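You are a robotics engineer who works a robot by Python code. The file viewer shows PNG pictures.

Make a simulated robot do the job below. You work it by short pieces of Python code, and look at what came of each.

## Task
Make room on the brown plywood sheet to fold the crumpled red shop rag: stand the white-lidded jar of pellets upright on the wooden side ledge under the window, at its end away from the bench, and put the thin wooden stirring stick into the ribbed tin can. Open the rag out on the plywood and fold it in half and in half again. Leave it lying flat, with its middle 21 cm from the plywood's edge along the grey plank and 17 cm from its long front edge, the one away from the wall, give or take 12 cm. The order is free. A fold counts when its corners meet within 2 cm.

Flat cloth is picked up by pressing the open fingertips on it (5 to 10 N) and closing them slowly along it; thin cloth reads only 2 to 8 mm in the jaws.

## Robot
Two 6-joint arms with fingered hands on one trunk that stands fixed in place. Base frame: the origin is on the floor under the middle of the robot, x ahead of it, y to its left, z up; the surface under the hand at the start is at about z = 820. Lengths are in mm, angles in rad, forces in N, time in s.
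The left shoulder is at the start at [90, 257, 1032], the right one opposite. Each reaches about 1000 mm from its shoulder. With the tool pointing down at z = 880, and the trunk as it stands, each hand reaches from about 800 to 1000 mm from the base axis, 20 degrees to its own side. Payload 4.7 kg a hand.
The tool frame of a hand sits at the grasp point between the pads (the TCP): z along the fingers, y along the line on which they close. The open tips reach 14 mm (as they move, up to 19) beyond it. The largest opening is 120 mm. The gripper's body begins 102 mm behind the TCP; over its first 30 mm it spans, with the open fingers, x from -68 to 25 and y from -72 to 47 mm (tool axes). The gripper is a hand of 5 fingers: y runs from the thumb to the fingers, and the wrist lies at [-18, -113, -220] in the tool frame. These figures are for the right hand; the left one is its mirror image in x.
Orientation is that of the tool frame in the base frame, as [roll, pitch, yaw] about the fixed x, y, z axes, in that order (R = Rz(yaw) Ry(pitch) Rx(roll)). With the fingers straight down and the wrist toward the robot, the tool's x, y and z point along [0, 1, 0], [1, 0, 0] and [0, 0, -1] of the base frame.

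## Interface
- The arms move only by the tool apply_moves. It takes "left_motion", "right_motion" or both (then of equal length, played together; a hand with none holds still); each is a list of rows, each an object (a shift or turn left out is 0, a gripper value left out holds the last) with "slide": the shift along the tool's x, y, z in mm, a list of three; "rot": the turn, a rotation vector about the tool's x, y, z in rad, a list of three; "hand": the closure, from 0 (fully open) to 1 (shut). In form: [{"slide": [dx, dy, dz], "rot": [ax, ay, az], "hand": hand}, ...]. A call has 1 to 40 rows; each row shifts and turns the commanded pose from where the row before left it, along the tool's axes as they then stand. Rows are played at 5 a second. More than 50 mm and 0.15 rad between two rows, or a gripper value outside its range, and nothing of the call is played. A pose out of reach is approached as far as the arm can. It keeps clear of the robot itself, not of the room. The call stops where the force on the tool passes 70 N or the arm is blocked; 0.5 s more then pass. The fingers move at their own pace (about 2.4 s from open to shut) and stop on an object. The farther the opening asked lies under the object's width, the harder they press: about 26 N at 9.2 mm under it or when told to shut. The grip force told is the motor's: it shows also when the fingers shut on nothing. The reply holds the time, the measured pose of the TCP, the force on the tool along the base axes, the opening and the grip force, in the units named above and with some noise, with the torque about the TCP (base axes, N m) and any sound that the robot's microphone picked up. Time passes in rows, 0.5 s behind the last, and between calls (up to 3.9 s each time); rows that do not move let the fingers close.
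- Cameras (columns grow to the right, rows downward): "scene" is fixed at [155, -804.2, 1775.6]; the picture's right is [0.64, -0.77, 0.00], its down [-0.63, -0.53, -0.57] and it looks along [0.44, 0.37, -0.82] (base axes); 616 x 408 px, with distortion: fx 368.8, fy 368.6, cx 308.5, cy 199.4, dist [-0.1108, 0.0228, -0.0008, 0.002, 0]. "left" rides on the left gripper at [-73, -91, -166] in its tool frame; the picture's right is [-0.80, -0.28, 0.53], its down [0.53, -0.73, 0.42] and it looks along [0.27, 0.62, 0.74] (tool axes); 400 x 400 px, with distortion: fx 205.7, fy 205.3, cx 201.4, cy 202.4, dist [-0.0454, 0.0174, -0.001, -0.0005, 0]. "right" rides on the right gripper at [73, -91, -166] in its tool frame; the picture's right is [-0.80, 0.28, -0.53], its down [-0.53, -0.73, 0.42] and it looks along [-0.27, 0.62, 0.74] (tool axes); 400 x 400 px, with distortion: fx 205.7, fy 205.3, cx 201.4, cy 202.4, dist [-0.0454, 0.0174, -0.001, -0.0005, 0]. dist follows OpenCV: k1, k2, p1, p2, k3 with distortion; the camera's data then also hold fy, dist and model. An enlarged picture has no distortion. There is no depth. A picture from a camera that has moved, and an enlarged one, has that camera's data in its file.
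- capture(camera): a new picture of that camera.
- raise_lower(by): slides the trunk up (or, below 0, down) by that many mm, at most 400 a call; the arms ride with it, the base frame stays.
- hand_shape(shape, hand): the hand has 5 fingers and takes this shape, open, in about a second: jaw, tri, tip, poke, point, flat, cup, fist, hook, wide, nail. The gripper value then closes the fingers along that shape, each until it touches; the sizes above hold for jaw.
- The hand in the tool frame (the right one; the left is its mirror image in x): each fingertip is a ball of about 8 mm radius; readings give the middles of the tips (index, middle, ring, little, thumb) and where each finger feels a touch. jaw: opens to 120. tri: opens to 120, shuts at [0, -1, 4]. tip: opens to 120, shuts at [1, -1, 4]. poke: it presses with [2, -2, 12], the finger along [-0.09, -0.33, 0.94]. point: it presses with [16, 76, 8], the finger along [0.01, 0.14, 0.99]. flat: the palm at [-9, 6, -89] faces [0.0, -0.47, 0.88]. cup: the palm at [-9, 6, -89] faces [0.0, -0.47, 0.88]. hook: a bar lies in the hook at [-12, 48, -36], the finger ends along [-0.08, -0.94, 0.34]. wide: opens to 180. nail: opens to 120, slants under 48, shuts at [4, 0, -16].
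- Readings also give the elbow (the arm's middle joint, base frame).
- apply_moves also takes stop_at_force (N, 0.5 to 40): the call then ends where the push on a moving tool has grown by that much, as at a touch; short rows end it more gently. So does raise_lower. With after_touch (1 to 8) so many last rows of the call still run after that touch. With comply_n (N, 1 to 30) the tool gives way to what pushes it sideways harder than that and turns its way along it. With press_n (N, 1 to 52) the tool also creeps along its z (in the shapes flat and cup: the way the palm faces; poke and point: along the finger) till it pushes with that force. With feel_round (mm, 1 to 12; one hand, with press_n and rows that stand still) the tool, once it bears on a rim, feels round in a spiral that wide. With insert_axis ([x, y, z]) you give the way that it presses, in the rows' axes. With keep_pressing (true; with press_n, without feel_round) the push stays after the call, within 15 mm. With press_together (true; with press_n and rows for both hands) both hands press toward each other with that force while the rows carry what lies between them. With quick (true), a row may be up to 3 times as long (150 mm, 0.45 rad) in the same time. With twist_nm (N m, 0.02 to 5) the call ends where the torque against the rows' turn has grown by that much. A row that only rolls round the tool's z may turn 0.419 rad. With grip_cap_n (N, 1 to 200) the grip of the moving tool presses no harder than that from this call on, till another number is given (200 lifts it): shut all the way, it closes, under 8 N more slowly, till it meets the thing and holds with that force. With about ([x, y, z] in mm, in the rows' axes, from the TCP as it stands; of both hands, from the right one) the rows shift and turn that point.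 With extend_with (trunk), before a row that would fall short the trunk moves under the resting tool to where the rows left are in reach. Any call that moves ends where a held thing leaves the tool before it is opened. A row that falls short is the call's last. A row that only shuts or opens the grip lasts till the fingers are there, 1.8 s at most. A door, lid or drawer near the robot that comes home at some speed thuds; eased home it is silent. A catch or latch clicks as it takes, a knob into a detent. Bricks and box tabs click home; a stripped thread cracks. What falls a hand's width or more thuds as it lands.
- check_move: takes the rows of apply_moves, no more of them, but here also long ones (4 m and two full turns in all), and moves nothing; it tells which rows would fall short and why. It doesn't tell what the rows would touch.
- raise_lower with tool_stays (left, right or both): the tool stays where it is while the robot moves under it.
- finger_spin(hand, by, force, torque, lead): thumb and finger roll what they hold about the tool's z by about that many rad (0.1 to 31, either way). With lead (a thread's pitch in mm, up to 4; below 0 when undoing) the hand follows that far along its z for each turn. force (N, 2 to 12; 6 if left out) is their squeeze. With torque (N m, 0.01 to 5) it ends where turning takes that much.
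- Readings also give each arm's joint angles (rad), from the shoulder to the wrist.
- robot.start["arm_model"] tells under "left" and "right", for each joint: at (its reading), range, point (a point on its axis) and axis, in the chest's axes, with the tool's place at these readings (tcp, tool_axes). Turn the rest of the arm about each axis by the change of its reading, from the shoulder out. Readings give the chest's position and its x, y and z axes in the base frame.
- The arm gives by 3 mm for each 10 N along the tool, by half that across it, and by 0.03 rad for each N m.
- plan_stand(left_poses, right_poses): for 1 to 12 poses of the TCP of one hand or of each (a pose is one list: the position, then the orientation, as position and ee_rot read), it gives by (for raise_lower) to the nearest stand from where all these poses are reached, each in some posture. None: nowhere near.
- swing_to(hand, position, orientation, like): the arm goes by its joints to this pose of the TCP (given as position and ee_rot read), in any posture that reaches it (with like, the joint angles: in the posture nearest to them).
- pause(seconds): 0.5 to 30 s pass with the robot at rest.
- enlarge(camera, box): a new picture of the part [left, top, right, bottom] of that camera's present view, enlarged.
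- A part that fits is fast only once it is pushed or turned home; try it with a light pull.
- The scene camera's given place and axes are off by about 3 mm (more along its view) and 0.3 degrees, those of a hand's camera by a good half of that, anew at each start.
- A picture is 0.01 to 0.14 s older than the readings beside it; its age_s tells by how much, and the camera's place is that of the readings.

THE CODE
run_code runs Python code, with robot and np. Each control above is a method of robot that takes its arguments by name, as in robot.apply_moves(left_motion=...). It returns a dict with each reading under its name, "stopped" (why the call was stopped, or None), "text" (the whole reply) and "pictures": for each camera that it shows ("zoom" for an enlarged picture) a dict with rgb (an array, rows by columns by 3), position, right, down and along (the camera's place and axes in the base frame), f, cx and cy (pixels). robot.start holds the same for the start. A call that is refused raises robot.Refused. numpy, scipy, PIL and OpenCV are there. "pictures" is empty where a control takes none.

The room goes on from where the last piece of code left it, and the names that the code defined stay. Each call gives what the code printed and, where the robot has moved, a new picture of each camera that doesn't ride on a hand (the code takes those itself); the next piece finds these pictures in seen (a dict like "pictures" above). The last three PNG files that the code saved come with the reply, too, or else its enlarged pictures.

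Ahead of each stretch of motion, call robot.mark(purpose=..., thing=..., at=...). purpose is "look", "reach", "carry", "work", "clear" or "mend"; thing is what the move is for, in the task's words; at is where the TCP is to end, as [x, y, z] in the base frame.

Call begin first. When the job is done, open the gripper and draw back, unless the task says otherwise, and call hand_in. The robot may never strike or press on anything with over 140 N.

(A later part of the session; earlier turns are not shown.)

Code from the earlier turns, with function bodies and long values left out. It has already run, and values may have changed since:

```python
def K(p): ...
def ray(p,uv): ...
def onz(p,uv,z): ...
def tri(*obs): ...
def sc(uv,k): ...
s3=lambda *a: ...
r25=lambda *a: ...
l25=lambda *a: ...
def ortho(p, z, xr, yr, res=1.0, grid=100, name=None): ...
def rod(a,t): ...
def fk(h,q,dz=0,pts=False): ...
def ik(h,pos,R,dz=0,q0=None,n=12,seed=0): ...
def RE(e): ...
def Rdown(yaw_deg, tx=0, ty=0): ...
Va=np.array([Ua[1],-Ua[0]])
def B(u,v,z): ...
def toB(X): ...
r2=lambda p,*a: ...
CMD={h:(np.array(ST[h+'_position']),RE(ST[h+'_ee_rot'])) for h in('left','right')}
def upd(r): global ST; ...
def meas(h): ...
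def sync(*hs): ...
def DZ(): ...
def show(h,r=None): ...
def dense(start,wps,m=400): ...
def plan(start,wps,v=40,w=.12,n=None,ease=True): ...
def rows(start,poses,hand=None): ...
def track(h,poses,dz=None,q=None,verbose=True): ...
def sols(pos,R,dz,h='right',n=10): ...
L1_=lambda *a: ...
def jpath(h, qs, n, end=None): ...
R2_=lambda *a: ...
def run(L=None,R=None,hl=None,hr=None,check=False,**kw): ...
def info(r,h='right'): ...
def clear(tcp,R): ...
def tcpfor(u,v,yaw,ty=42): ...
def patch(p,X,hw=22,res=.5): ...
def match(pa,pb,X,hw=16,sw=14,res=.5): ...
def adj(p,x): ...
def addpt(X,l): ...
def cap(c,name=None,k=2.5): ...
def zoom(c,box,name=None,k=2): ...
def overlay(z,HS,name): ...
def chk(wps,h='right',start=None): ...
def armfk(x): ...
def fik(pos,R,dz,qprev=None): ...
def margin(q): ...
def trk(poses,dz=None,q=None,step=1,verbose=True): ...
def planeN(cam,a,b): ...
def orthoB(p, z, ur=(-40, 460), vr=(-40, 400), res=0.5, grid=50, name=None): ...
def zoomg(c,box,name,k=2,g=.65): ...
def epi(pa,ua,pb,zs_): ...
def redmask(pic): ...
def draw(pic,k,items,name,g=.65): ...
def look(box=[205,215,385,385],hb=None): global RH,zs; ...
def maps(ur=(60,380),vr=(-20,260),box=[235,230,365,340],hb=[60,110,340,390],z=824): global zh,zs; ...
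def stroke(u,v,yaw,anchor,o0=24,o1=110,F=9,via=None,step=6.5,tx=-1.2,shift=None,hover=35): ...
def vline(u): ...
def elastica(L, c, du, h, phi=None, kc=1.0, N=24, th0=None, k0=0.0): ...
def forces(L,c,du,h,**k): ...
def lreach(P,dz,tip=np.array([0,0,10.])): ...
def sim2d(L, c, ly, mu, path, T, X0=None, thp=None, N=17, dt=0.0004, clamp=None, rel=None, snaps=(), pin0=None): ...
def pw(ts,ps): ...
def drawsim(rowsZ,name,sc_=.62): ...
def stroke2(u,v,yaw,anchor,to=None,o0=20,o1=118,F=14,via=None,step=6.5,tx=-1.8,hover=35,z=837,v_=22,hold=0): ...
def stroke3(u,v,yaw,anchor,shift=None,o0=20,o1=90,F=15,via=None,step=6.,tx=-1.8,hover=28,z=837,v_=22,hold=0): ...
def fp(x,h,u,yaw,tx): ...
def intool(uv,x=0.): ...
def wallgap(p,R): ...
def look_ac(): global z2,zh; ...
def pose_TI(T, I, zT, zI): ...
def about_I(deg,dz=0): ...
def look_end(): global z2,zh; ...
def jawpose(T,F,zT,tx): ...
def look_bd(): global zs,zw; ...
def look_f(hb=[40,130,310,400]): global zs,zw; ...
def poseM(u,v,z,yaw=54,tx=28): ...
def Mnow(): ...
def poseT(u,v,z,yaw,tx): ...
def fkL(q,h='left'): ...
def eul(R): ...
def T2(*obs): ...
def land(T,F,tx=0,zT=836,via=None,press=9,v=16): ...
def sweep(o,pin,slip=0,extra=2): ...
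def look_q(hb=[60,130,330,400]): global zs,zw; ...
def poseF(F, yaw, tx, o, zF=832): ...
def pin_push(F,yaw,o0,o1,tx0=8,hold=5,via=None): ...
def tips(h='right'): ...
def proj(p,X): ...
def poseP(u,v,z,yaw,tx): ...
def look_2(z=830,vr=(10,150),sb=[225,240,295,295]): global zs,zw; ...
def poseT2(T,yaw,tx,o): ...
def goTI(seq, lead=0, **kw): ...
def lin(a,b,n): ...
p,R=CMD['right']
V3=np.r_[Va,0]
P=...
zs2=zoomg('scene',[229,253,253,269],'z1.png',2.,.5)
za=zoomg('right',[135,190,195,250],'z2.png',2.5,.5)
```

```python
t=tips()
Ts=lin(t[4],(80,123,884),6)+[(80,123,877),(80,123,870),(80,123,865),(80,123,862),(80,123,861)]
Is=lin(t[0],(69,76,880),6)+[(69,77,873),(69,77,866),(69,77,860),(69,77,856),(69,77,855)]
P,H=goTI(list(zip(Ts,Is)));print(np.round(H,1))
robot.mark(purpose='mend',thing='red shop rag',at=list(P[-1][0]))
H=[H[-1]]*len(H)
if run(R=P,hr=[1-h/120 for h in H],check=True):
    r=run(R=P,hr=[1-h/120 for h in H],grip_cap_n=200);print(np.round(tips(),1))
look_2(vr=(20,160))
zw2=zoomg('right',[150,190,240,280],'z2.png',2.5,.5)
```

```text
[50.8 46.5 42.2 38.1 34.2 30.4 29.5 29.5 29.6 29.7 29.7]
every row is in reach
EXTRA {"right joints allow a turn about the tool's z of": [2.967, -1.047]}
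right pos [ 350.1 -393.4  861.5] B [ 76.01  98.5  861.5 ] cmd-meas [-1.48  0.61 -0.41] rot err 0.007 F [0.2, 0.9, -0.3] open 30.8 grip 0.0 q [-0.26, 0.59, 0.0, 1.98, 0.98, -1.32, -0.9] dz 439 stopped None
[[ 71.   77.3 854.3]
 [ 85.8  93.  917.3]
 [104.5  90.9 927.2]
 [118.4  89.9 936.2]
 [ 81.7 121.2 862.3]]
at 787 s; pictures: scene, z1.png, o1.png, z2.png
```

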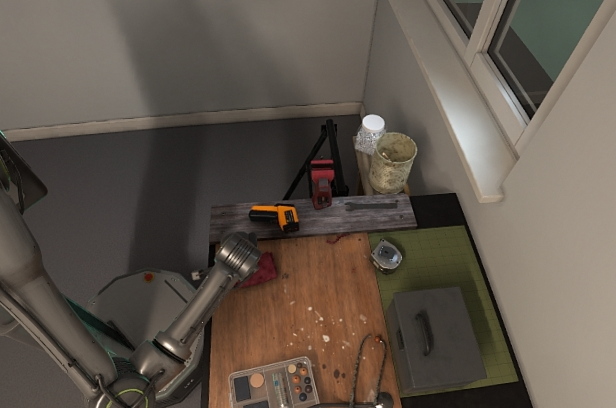

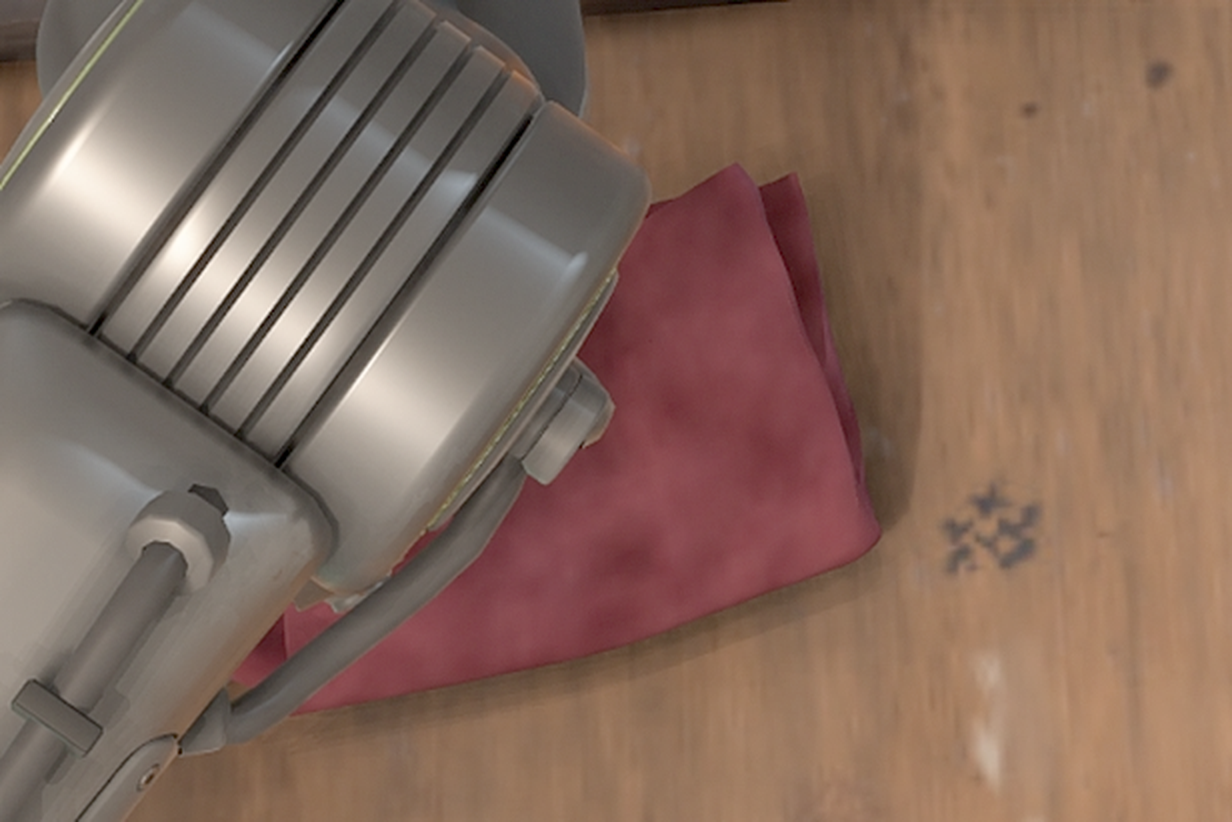

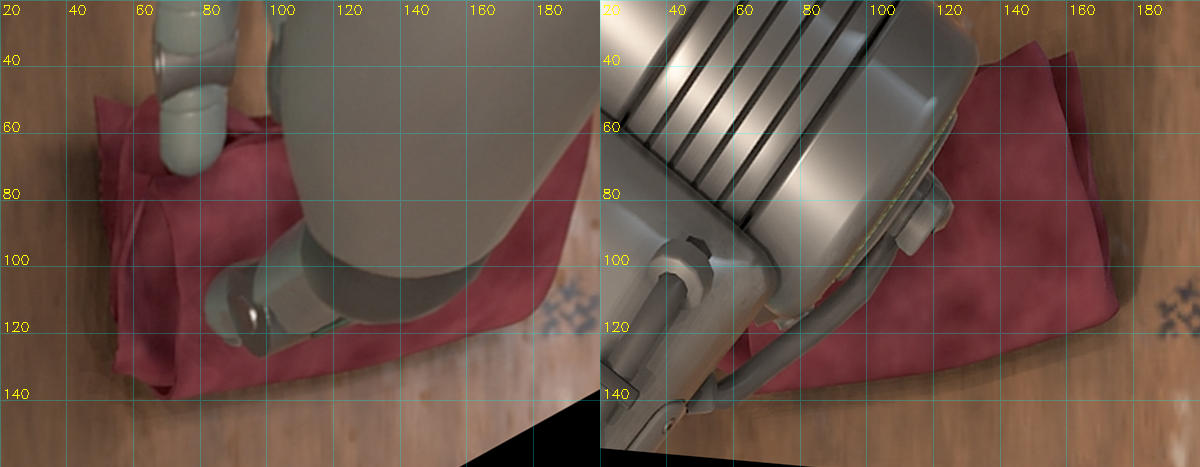

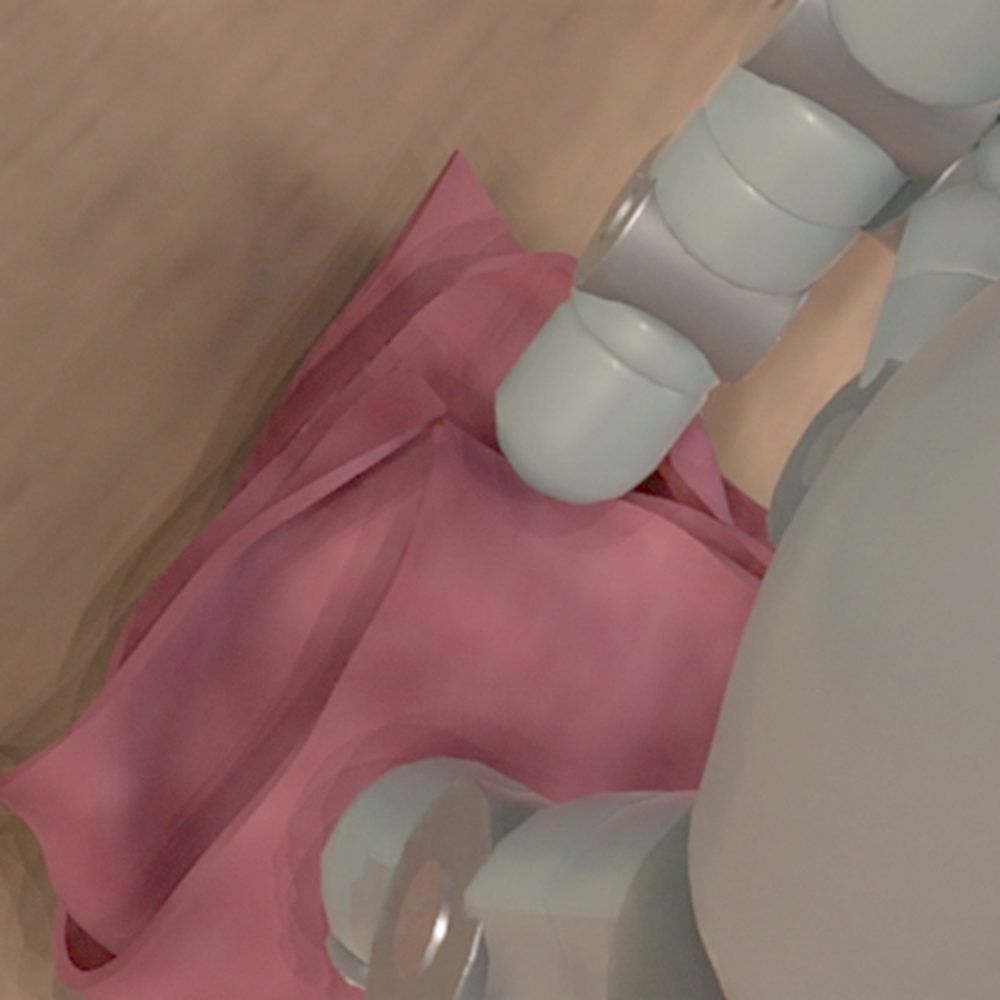

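```python
Ts=[(81.7,121.2,859),(81.7,121.2,856.5),(81.7,121.2,855),(81.7,121.2,854),(81.7,121.2,854),(81.7,121.2,854),(81.7,121.2,854),(81.7,121.2,854),(81.7,121.2,854),(81.7,121.2,854)]
Is=[(71,77,854),(71,75,853),(70.5,72,852),(70,68,849),(69.5,64,845),(69,61,840),(68.5,59,836.5),(68,58,834.5),(68,58,833.5),(68,58,833.5)]
P,H=goTI(list(zip(Ts,Is)));print(np.round(H,1))
robot.mark(purpose='mend',thing='red shop rag',at=list(P[-1][0]))
H=[H[0]+1,H[2],H[3],H[4],H[5],H[-1],H[-1],H[-1],H[-1],H[-1]];H[0]=30.8
r=run(R=P,hr=[1-h/120 for h in H],grip_cap_n=3);print(np.round(tips(),1))
look_2(vr=(20,160))
zw2=zoomg('right',[150,170,250,270],'z2.png',2.5,.5)
```

```text
[27.8 29.6 32.5 36.7 41.2 45.1 47.9 49.5 49.8 49.8]
EXTRA {"right joints allow a turn about the tool's z of": [2.094, -0.873]}
right pos [ 355.8 -384.9  847.9] B [ 74.03  88.46 847.9 ] cmd-meas [ 0.34 -0.26 -1.2 ] rot err 0.005 F [0.7, -0.3, 0.4] open 49.8 grip 0.1 q [-0.21, 0.48, 0.0, 1.98, 0.78, -1.47, -0.85] dz 439 stopped None
[[ 68.   58.5 835.1]
 [ 82.5  76.2 902.9]
 [101.   73.3 912.9]
 [114.7  71.6 922.2]
 [ 80.4 121.3 854. ]]
at 790 s; pictures: scene, z1.png, o1.png, z2.png
```

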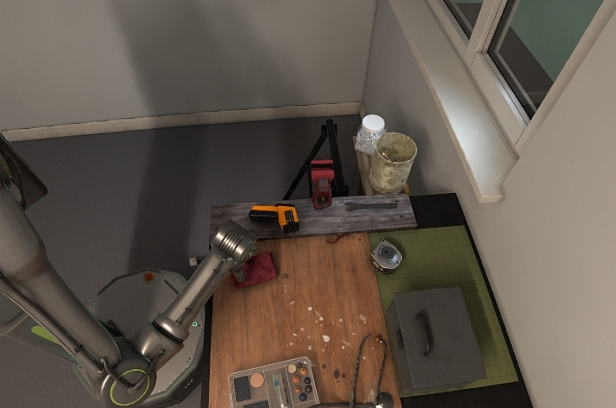

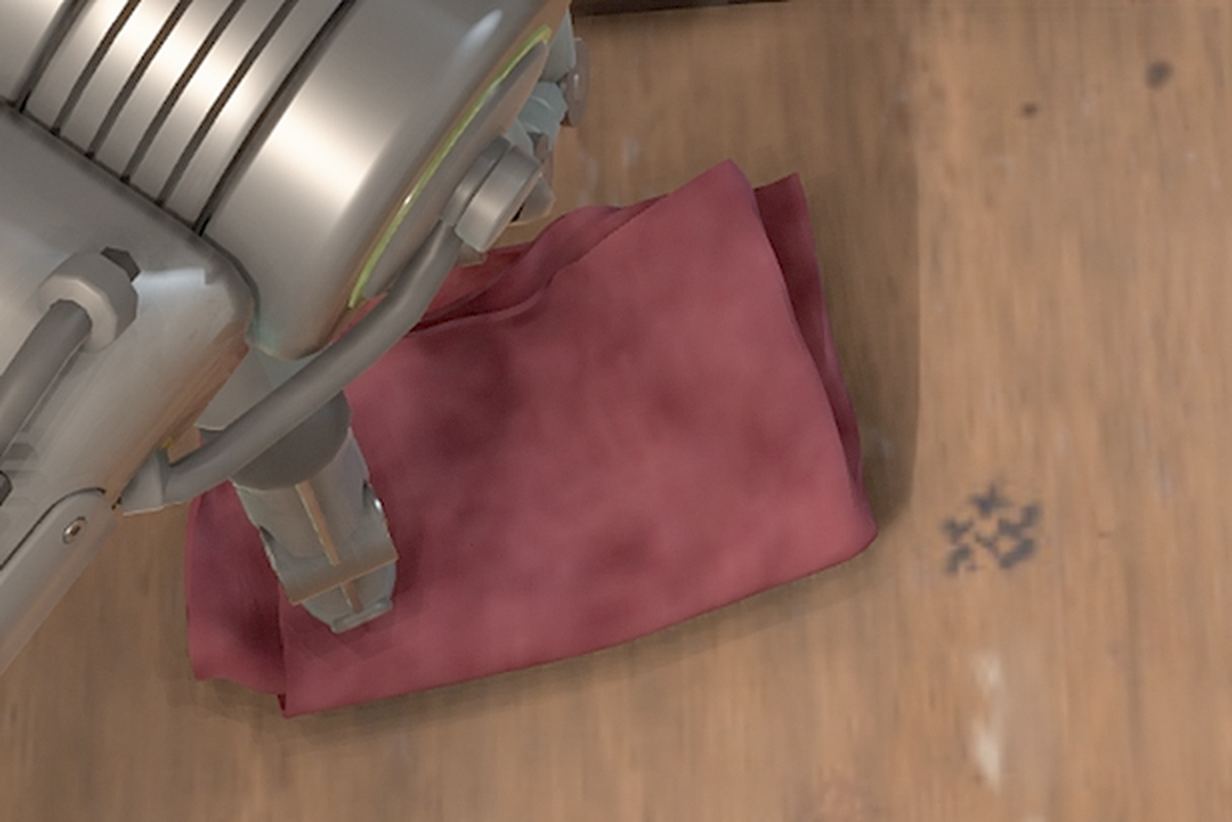

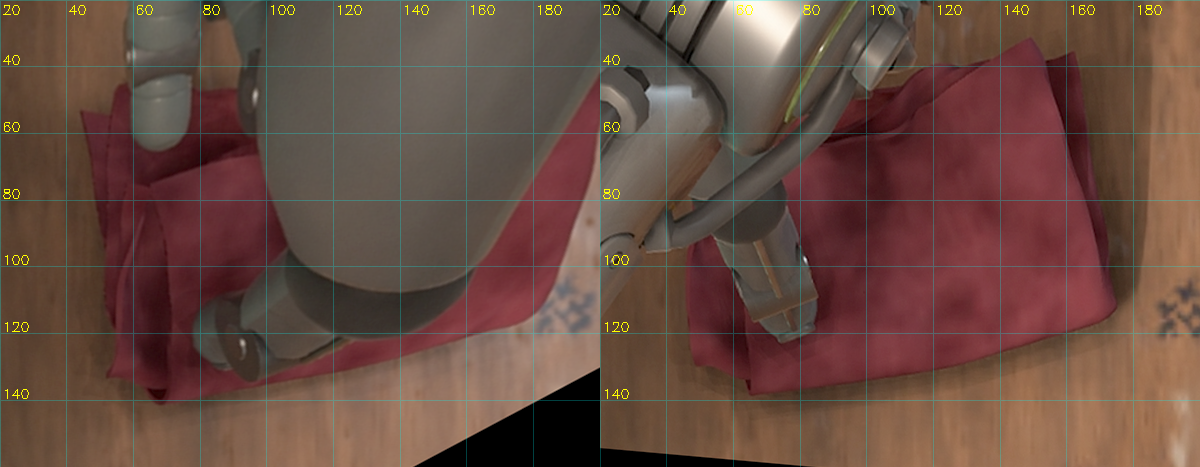

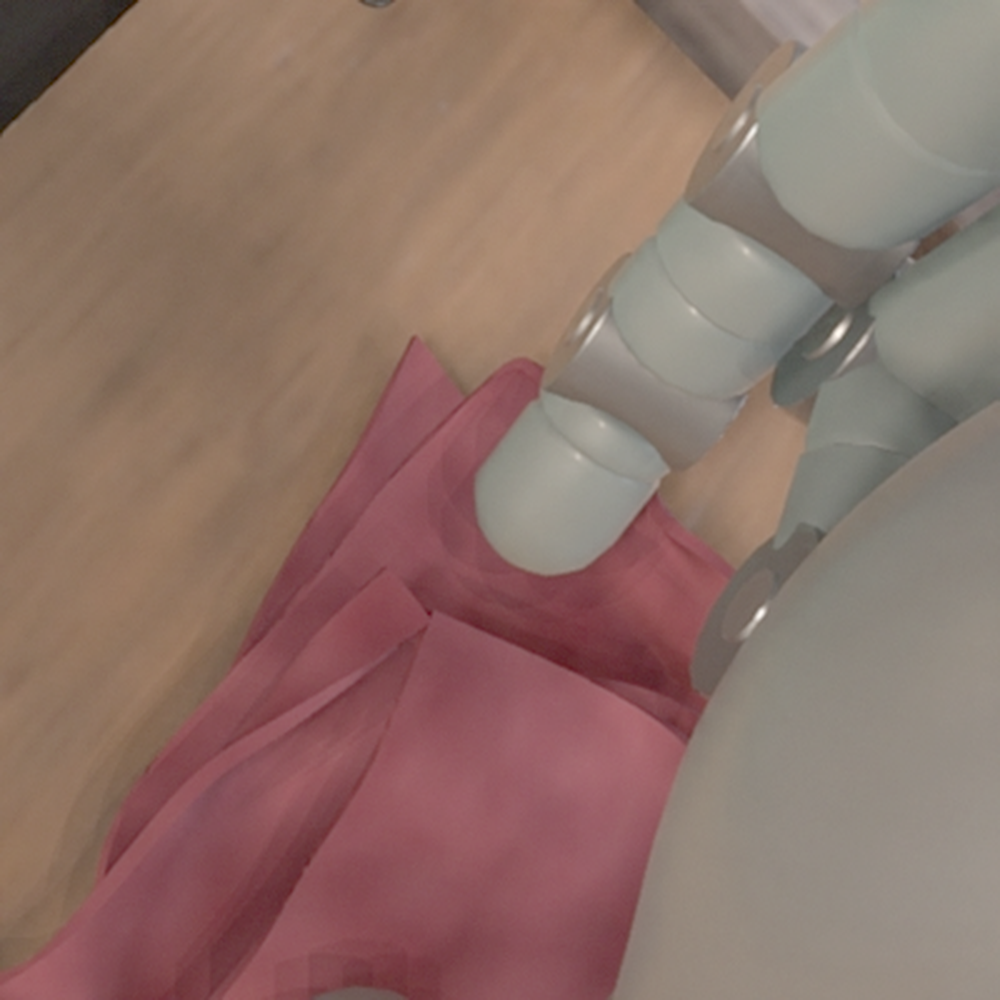

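```python
Ts=[(80.4,121.3,853),(80.4,121.3,852),(80.4,121.3,851),(80.4,121.3,850),(80.4,121.3,849),(80.4,121.3,849)]
Is=[(68,56,835),(68,53.5,834.5),(68,53,834),(68,53,832.5),(68,53,830.8),(68,53,830.5)]
P,H=goTI(list(zip(Ts,Is)));print(np.round(H,1))
robot.mark(purpose='mend',thing='red shop rag',at=list(P[-1][0]))
r=run(R=P,hr=1-H[-1]/120,grip_cap_n=1);print(np.round(tips(),1));info(r)
zw2=zoomg('right',[130,170,250,290],'z2.png',2.5,.5)
```

```text
[50.9 53.1 53.5 53.6 53.8 53.8]
EXTRA {"right joints allow a turn about the tool's z of": [2.967, -0.873]}
right pos [ 358.3 -381.9  844.1] B [ 73.68  84.57 844.1 ] cmd-meas [-0.61 -1.13 -0.91] rot err 0.004 F [-0.9, 0.4, 4.2] open 51.7 grip 0.1 q [-0.21, 0.48, 0.0, 1.96, 0.8, -1.43, -0.86] dz 441 stopped None
[[ 67.4  52.7 831. ]
 [ 82.6  74.1 899.4]
 [101.1  71.8 909.4]
 [114.8  70.5 918.7]
 [ 80.6 119.9 848.7]]
['right_ft_torque: [0.1, -0.03, 0.02]', 'right_fingertips: [[0.2, 34.6, 5.6], [-10.8, -3.8, -55.8], [-29.5, -7.2, -65.3], [-43.2, -10.5, -74.0], [-0.2, -36.1, 3.5]]']
at 791 s; pictures: scene, z2.png
```

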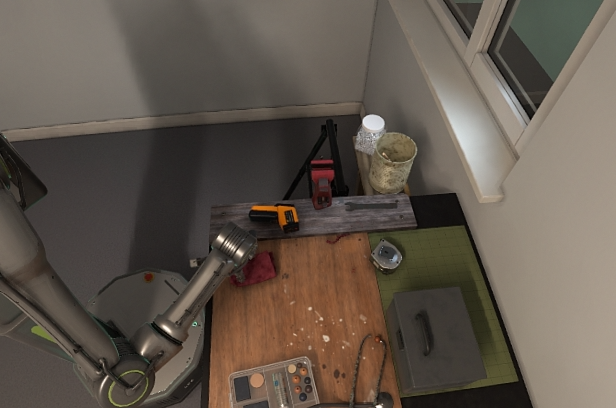

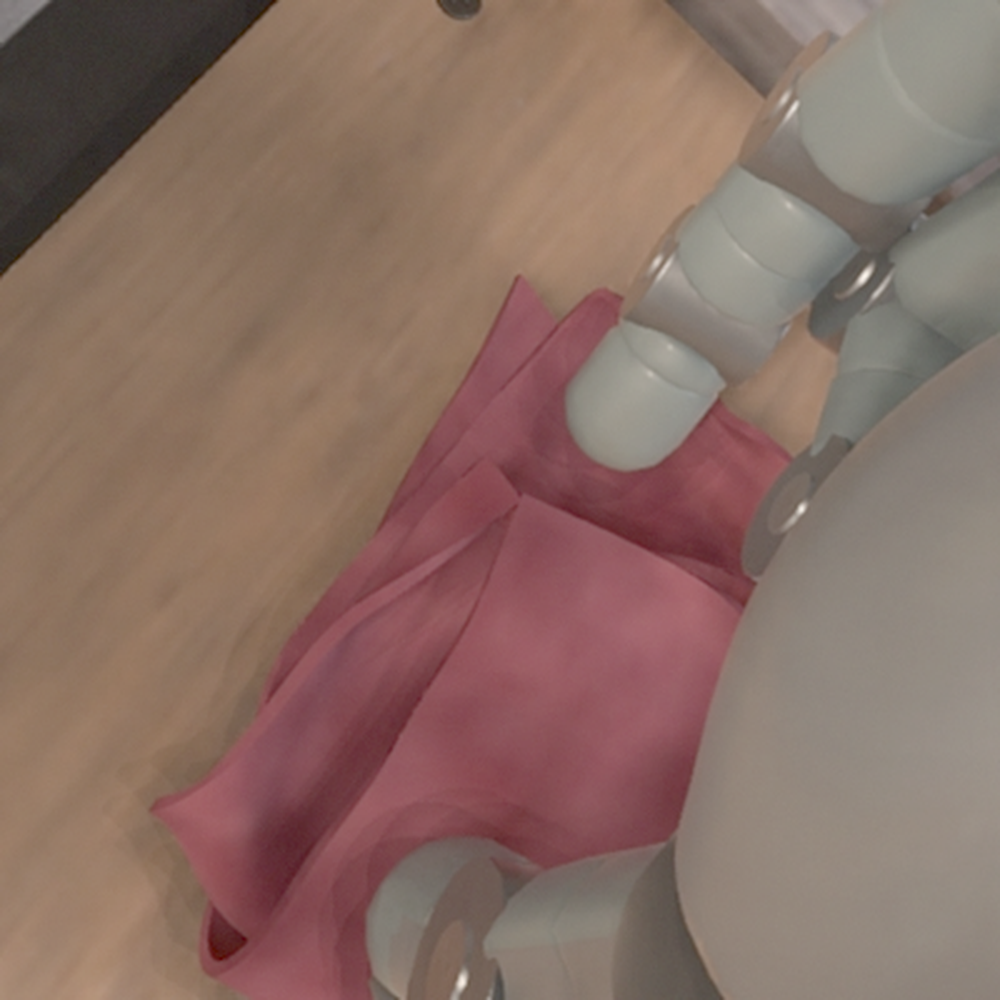

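```python
t=tips();I0=tuple(t[0])
Ts=[(79.8,116,846.5),(79,112,844.5),(78.2,108,843),(77.5,104.5,842),(77.5,104.5,842),(77.5,104.5,842)]
P,H=goTI([(T,I0) for T in Ts]);print(np.round(H,1))
robot.mark(purpose='work',thing='red shop rag',at=list(P[-1][0]))
r=run(R=P,hr=[1-h/120 for h in H],grip_cap_n=1);print(np.round(tips(),1));info(r)
look_2(vr=(20,160))
zw2=zoomg('right',[130,170,250,290],'z2.png',2.5,.5)
```

```text
[48.4 43.9 39.6 35.9 35.9 35.9]
EXTRA {'left_mean force': [0.21, 0.0, 0.33], 'right_mean force': [-0.2, -0.78, 4.23], "right joints allow a turn about the tool's z of": [2.967, -1.047]}
right pos [ 361.2 -377.   839.8] B [ 72.27  79.05 839.8 ] cmd-meas [1.34 1.5  1.05] rot err 0.008 F [0.2, -0.9, 3.1] open 46.4 grip 1.2 q [-0.22, 0.48, 0.0, 1.94, 0.84, -1.39, -0.88] dz 441 stopped None
[[ 66.2  54.1 831. ]
 [ 81.6  71.4 897.9]
 [100.5  71.1 907.6]
 [114.2  67.1 914.9]
 [ 78.9 112.3 842.8]]
['right_ft_torque: [0.11, -0.07, -0.03]', 'right_fingertips: [[1.2, 26.8, 4.1], [-10.3, -4.7, -58.3], [-28.9, -9.7, -67.3], [-43.1, -9.7, -74.8], [-0.2, -33.9, 3.1]]']
at 793 s; pictures: scene, z1.png, o1.png, z2.png
```

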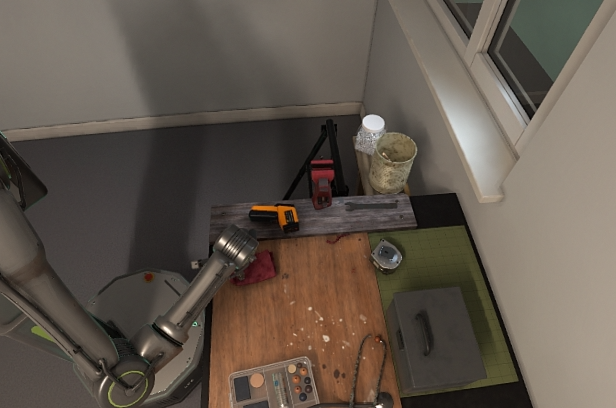

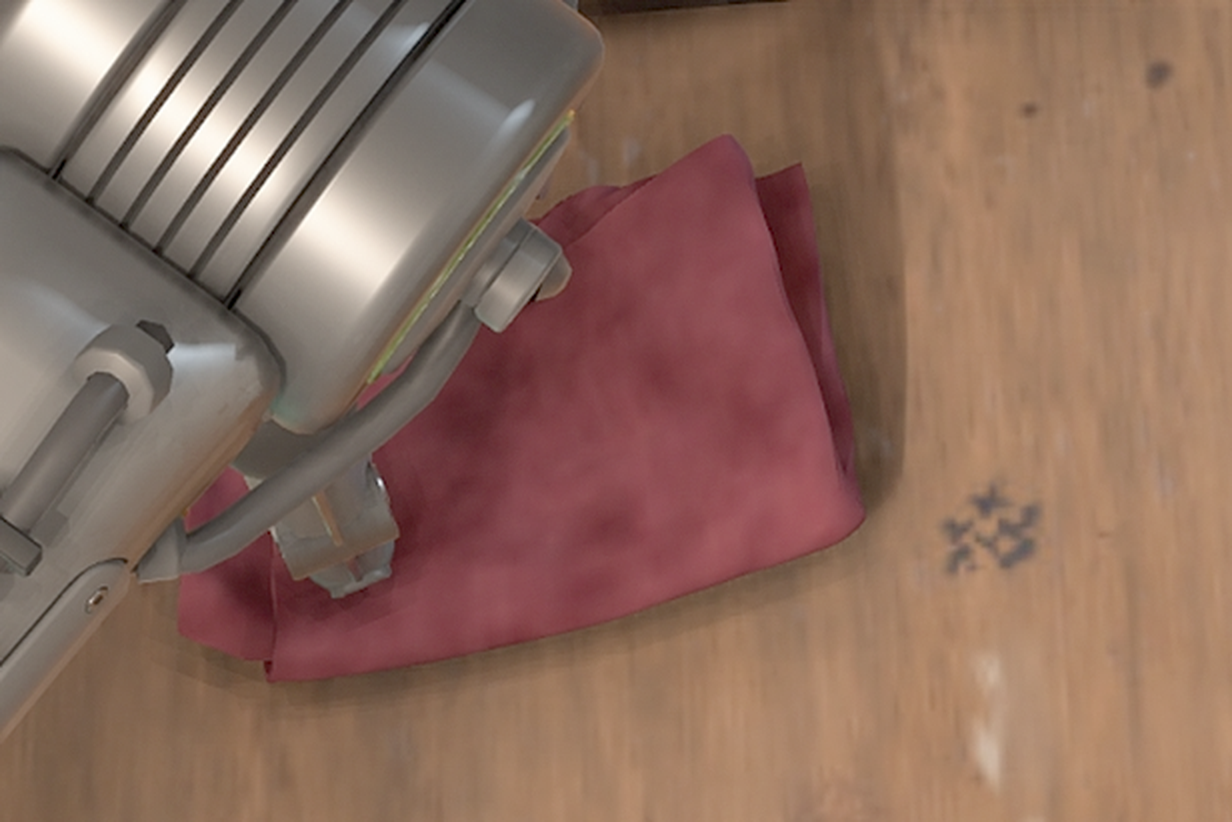

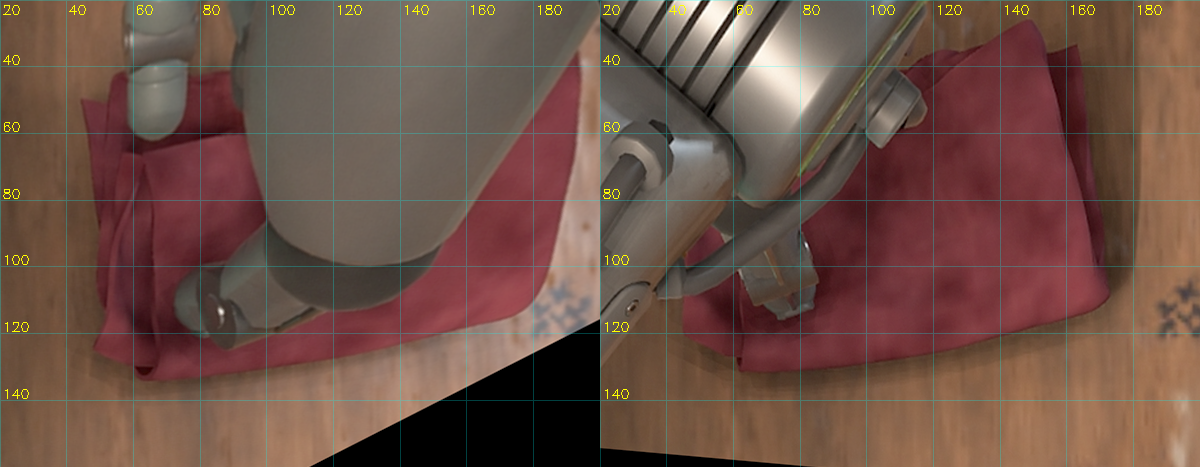

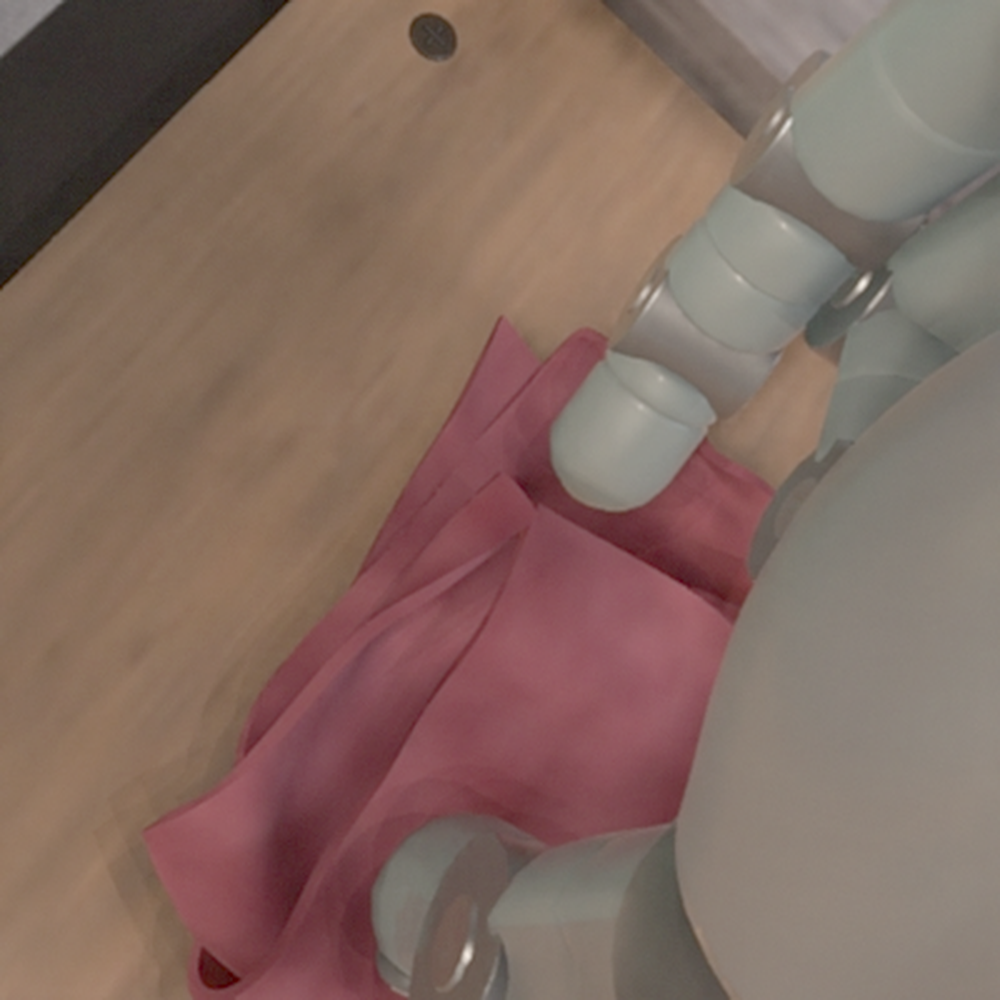

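```python
p,R=CMD['right'];yd=R[:,1]*[1,1,0];yd/=np.linalg.norm(yd)
robot.mark(purpose='work',thing='red shop rag',at=list(p+13*yd))
# keep index height while the spacing shrinks: tilt a little more about the thumb
t=tips();Tb=B(*t[4])
def about(pose,c,ax,deg):
    Q=rod(ax,np.radians(deg));return (c+Q@(pose[0]-c),Q@pose[1])
P=[]
for k in (2,4.5,7,9.5,12,13,13):
    q=about((p,R),Tb,R[:,0],2.8*k/13);P.append((q[0]+k*yd+[0,0,-.03*k],q[1]))
r=run(R=P,hr=1-24/120,grip_cap_n=1);print(np.round(tips(),1));info(r)
look_2(vr=(20,160))
zw2=zoomg('right',[130,170,250,290],'z2.png',2.5,.5)
```

```text
EXTRA {"right joints allow a turn about the tool's z of": [1.745, -0.873]}
right pos [ 370.1 -365.6  839.5] B [ 70.5  64.7 839.5] cmd-meas [-0.31  0.72 -0.79] rot err 0.005 F [0.5, -2.0, 5.9] open 41.5 grip 1.1 q [-0.18, 0.43, 0.0, 1.95, 0.75, -1.46, -0.86] dz 441 stopped None
[[ 66.4  44.6 831.2]
 [ 78.8  54.3 897.4]
 [ 97.6  53.5 907.3]
 [111.2  49.2 914.7]
 [ 76.2  94.9 843.4]]
['right_ft_torque: [0.07, -0.05, -0.01]', 'right_fingertips: [[0.3, 21.9, 3.4], [-10.3, -4.7, -58.3], [-28.9, -9.7, -67.3], [-43.1, -9.7, -74.8], [0.1, -30.8, 3.2]]']
at 795 s; pictures: scene, z1.png, o1.png, z2.png
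```

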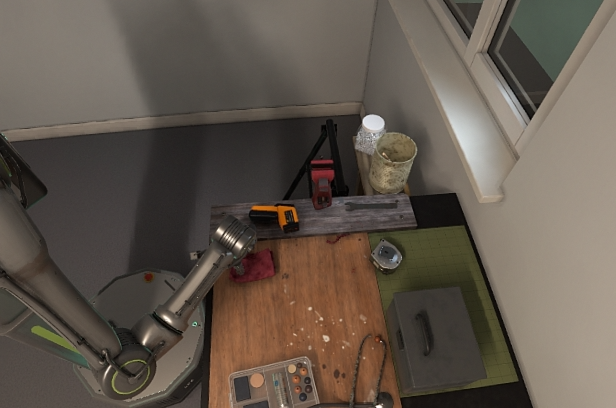

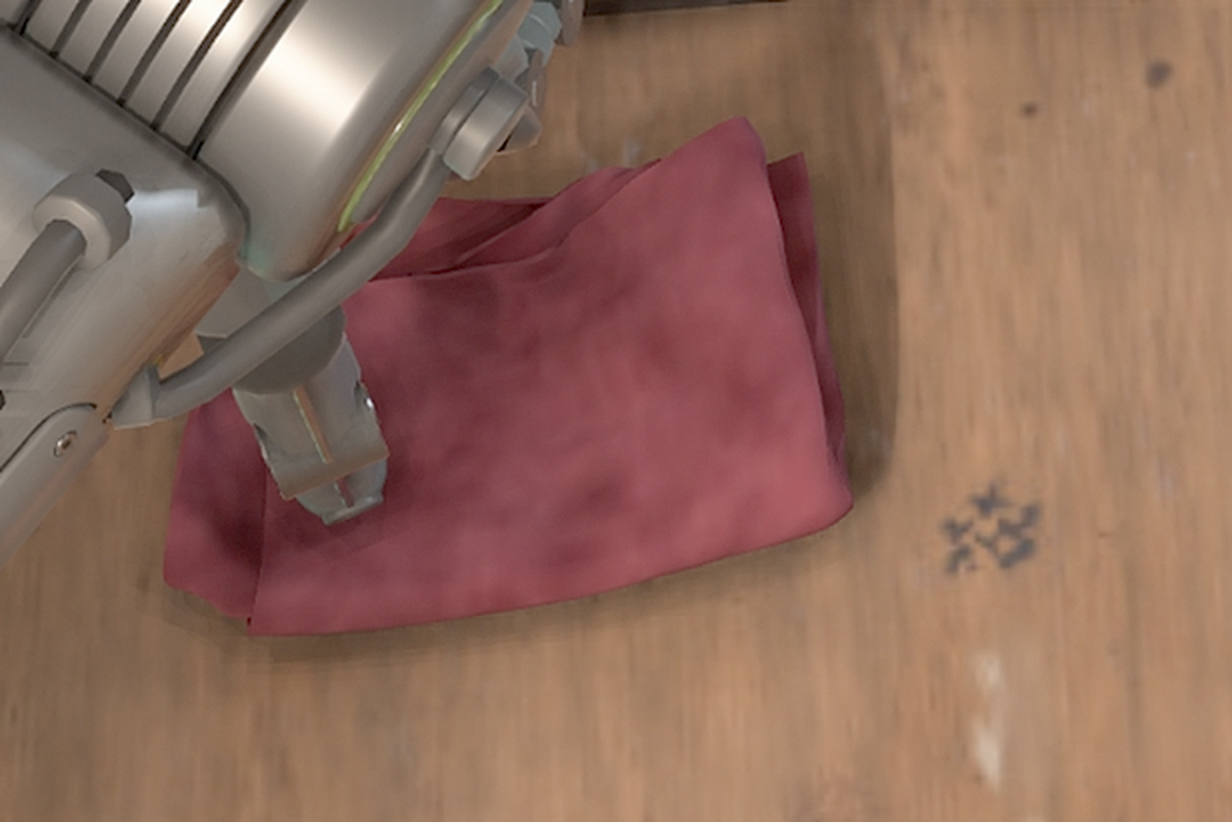

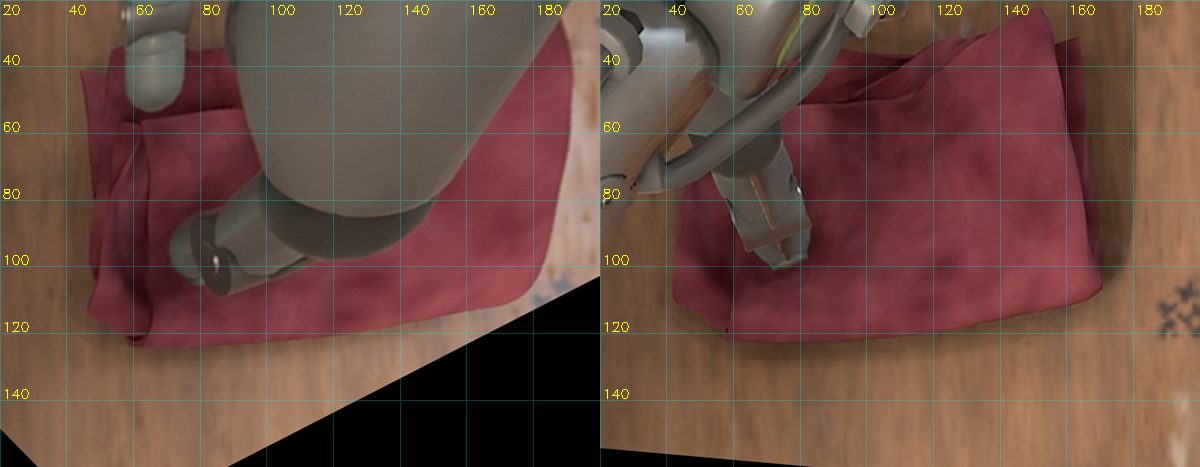

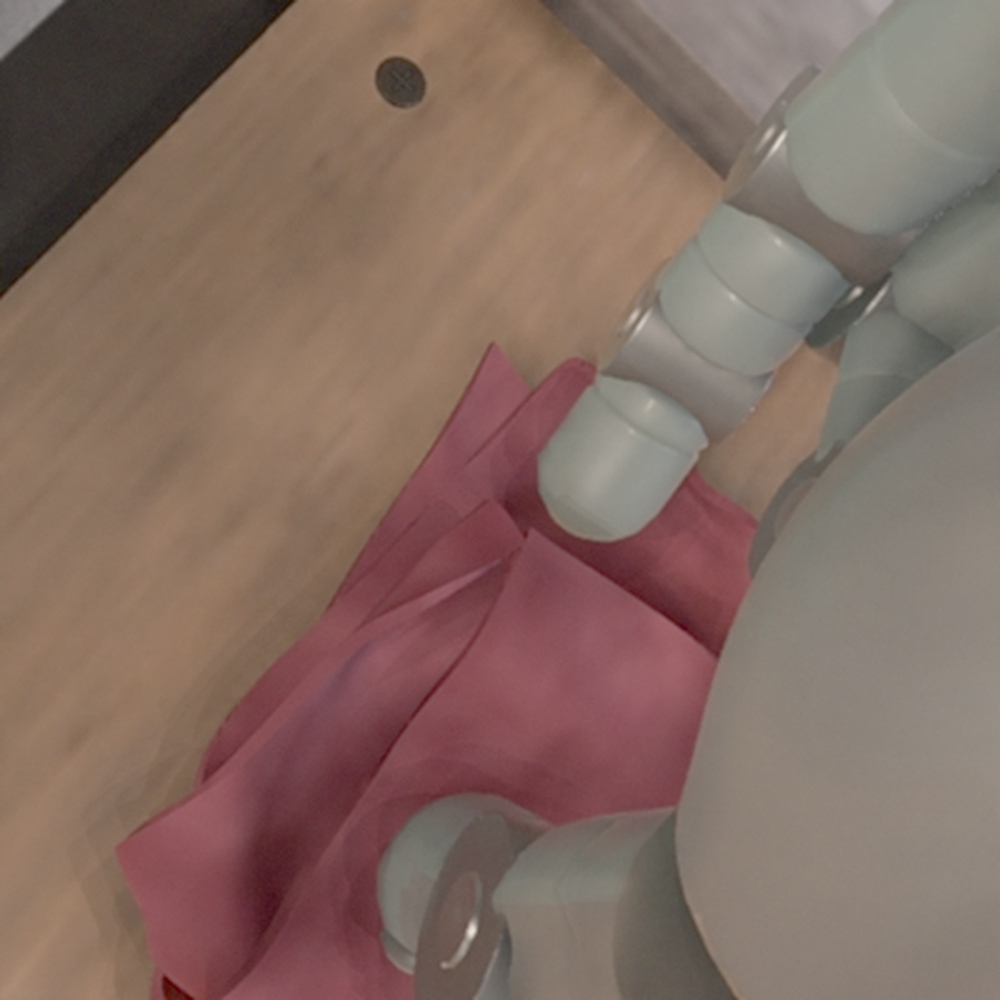

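```python
sync('right');p,R=CMD['right'];t=tips();Ib=B(*t[0])
yd=R[:,1]*[1,1,0];yd/=np.linalg.norm(yd)
robot.mark(purpose='work',thing='red shop rag',at=list(p+5*yd))
P=[]
for a,k in ((2,0),(4.5,0),(7,0),(8,.5),(8,1),(8,1.6),(8,2.2),(8,2.8),(8,3.4),(8,4),(8,4.5),(8,5),(8,5)):
    q=about((p,R),Ib,R[:,0],-a);P.append((q[0]+k*yd+[0,0,-1.2*a/8],q[1]))
r=run(R=P,hr=1-24/120,grip_cap_n=2.2);print(np.round(tips(),1));info(r)
look_2(vr=(20,160))
zw2=zoomg('right',[130,170,250,290],'z2.png',2.5,.5)
```

```text
EXTRA {"right joints allow a turn about the tool's z of": [2.967, -1.047]}
right pos [ 370.8 -362.3  836.4] B [ 68.66  61.87 836.4 ] cmd-meas [ 1.58  0.04 -1.04] rot err 0.003 F [-0.7, -2.7, 9.8] open 29.5 grip 2.7 q [-0.22, 0.48, 0.0, 1.91, 0.91, -1.31, -0.92] dz 442 stopped None
[[ 64.1  47.5 831.3]
 [ 78.3  60.3 898.4]
 [ 97.3  58.2 906.9]
 [111.   56.  914. ]
 [ 73.5  86.5 834.8]]
['right_ft_torque: [-0.05, 0.05, -0.02]', 'right_fingertips: [[1.7, 15.4, 3.7], [-9.8, -5.8, -61.7], [-28.9, -8.1, -70.0], [-42.8, -9.2, -77.0], [-0.1, -24.9, 3.8]]']
at 798 s; pictures: scene, z1.png, o1.png, z2.png
```

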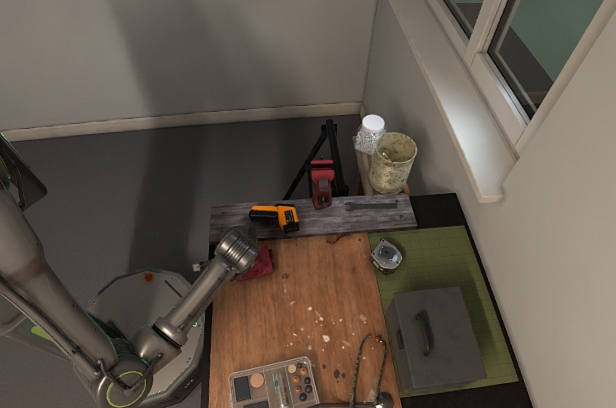

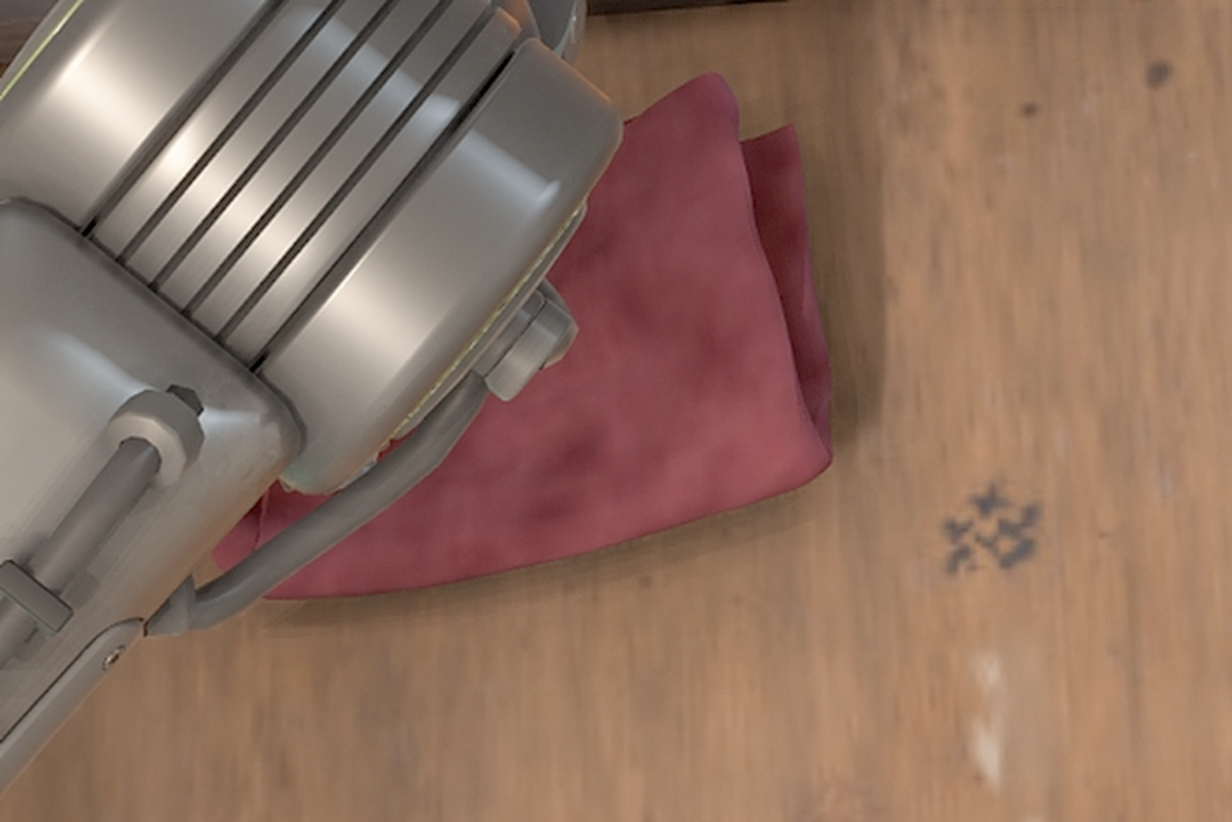

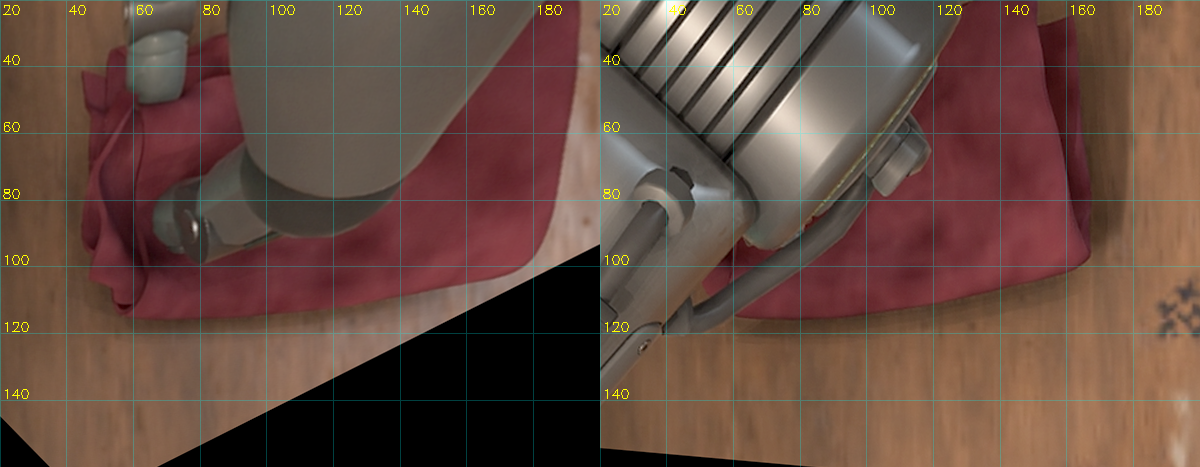

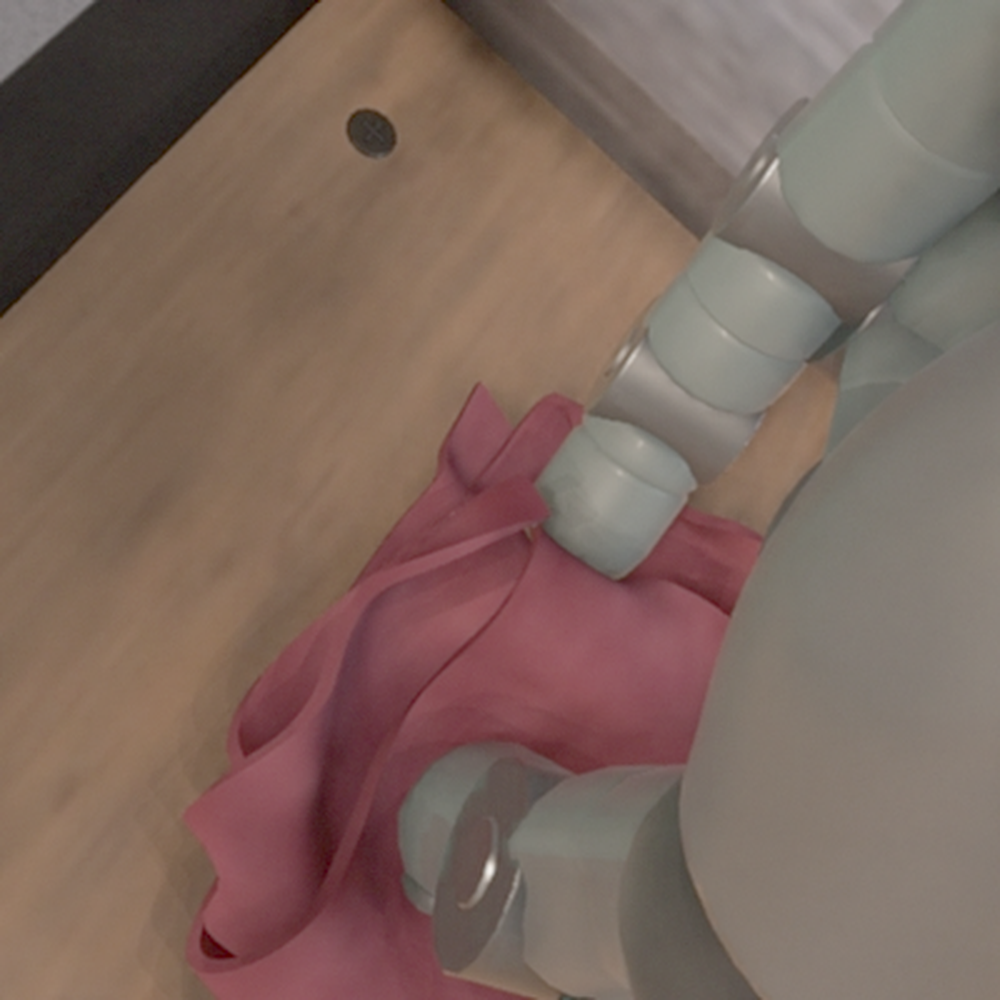

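```python
sync('right');p,R=CMD['right'];t=tips();Ib=B(*t[0])
yd=R[:,1]*[1,1,0];yd/=np.linalg.norm(yd)
robot.mark(purpose='mend',thing='red shop rag',at=list(p+[0,0,40]))
P=[]
for a,k,dz in ((1,3,.5),(5,6,3),(10,9,7),(14,12,14),(17,16,22),(18,19,29),(18,21,33),(18,22,34)):
    q=about((p,R),Ib,R[:,0],a);P.append((q[0]-k*yd+[0,0,dz],q[1]))
r=run(R=P,hr=1-70/120,grip_cap_n=200);sync('right');print(np.round(tips(),1))
look_2(vr=(10,150))
zw2=zoomg('right',[110,190,230,310],'z2.png',2.5,.5)
```

```text
EXTRA {"right joints allow a turn about the tool's z of": [1.571, -0.524]}
right pos [ 359.3 -380.3  871.3] B [ 73.26  82.73 871.3 ] cmd-meas [0.46 1.68 3.49] rot err 0.005 F [-0.4, -0.3, 0.4] open 71.5 grip 0.1 q [-0.13, 0.41, 0.0, 2.04, 0.61, -1.7, -0.78] dz 441 stopped None
[[ 66.9  46.  850.5]
 [ 80.8  64.3 924.1]
 [ 98.3  59.  935. ]
 [112.4  55.3 943.3]
 [ 81.5 124.5 886.1]]
at 800 s; pictures: scene, z1.png, o1.png, z2.png
```

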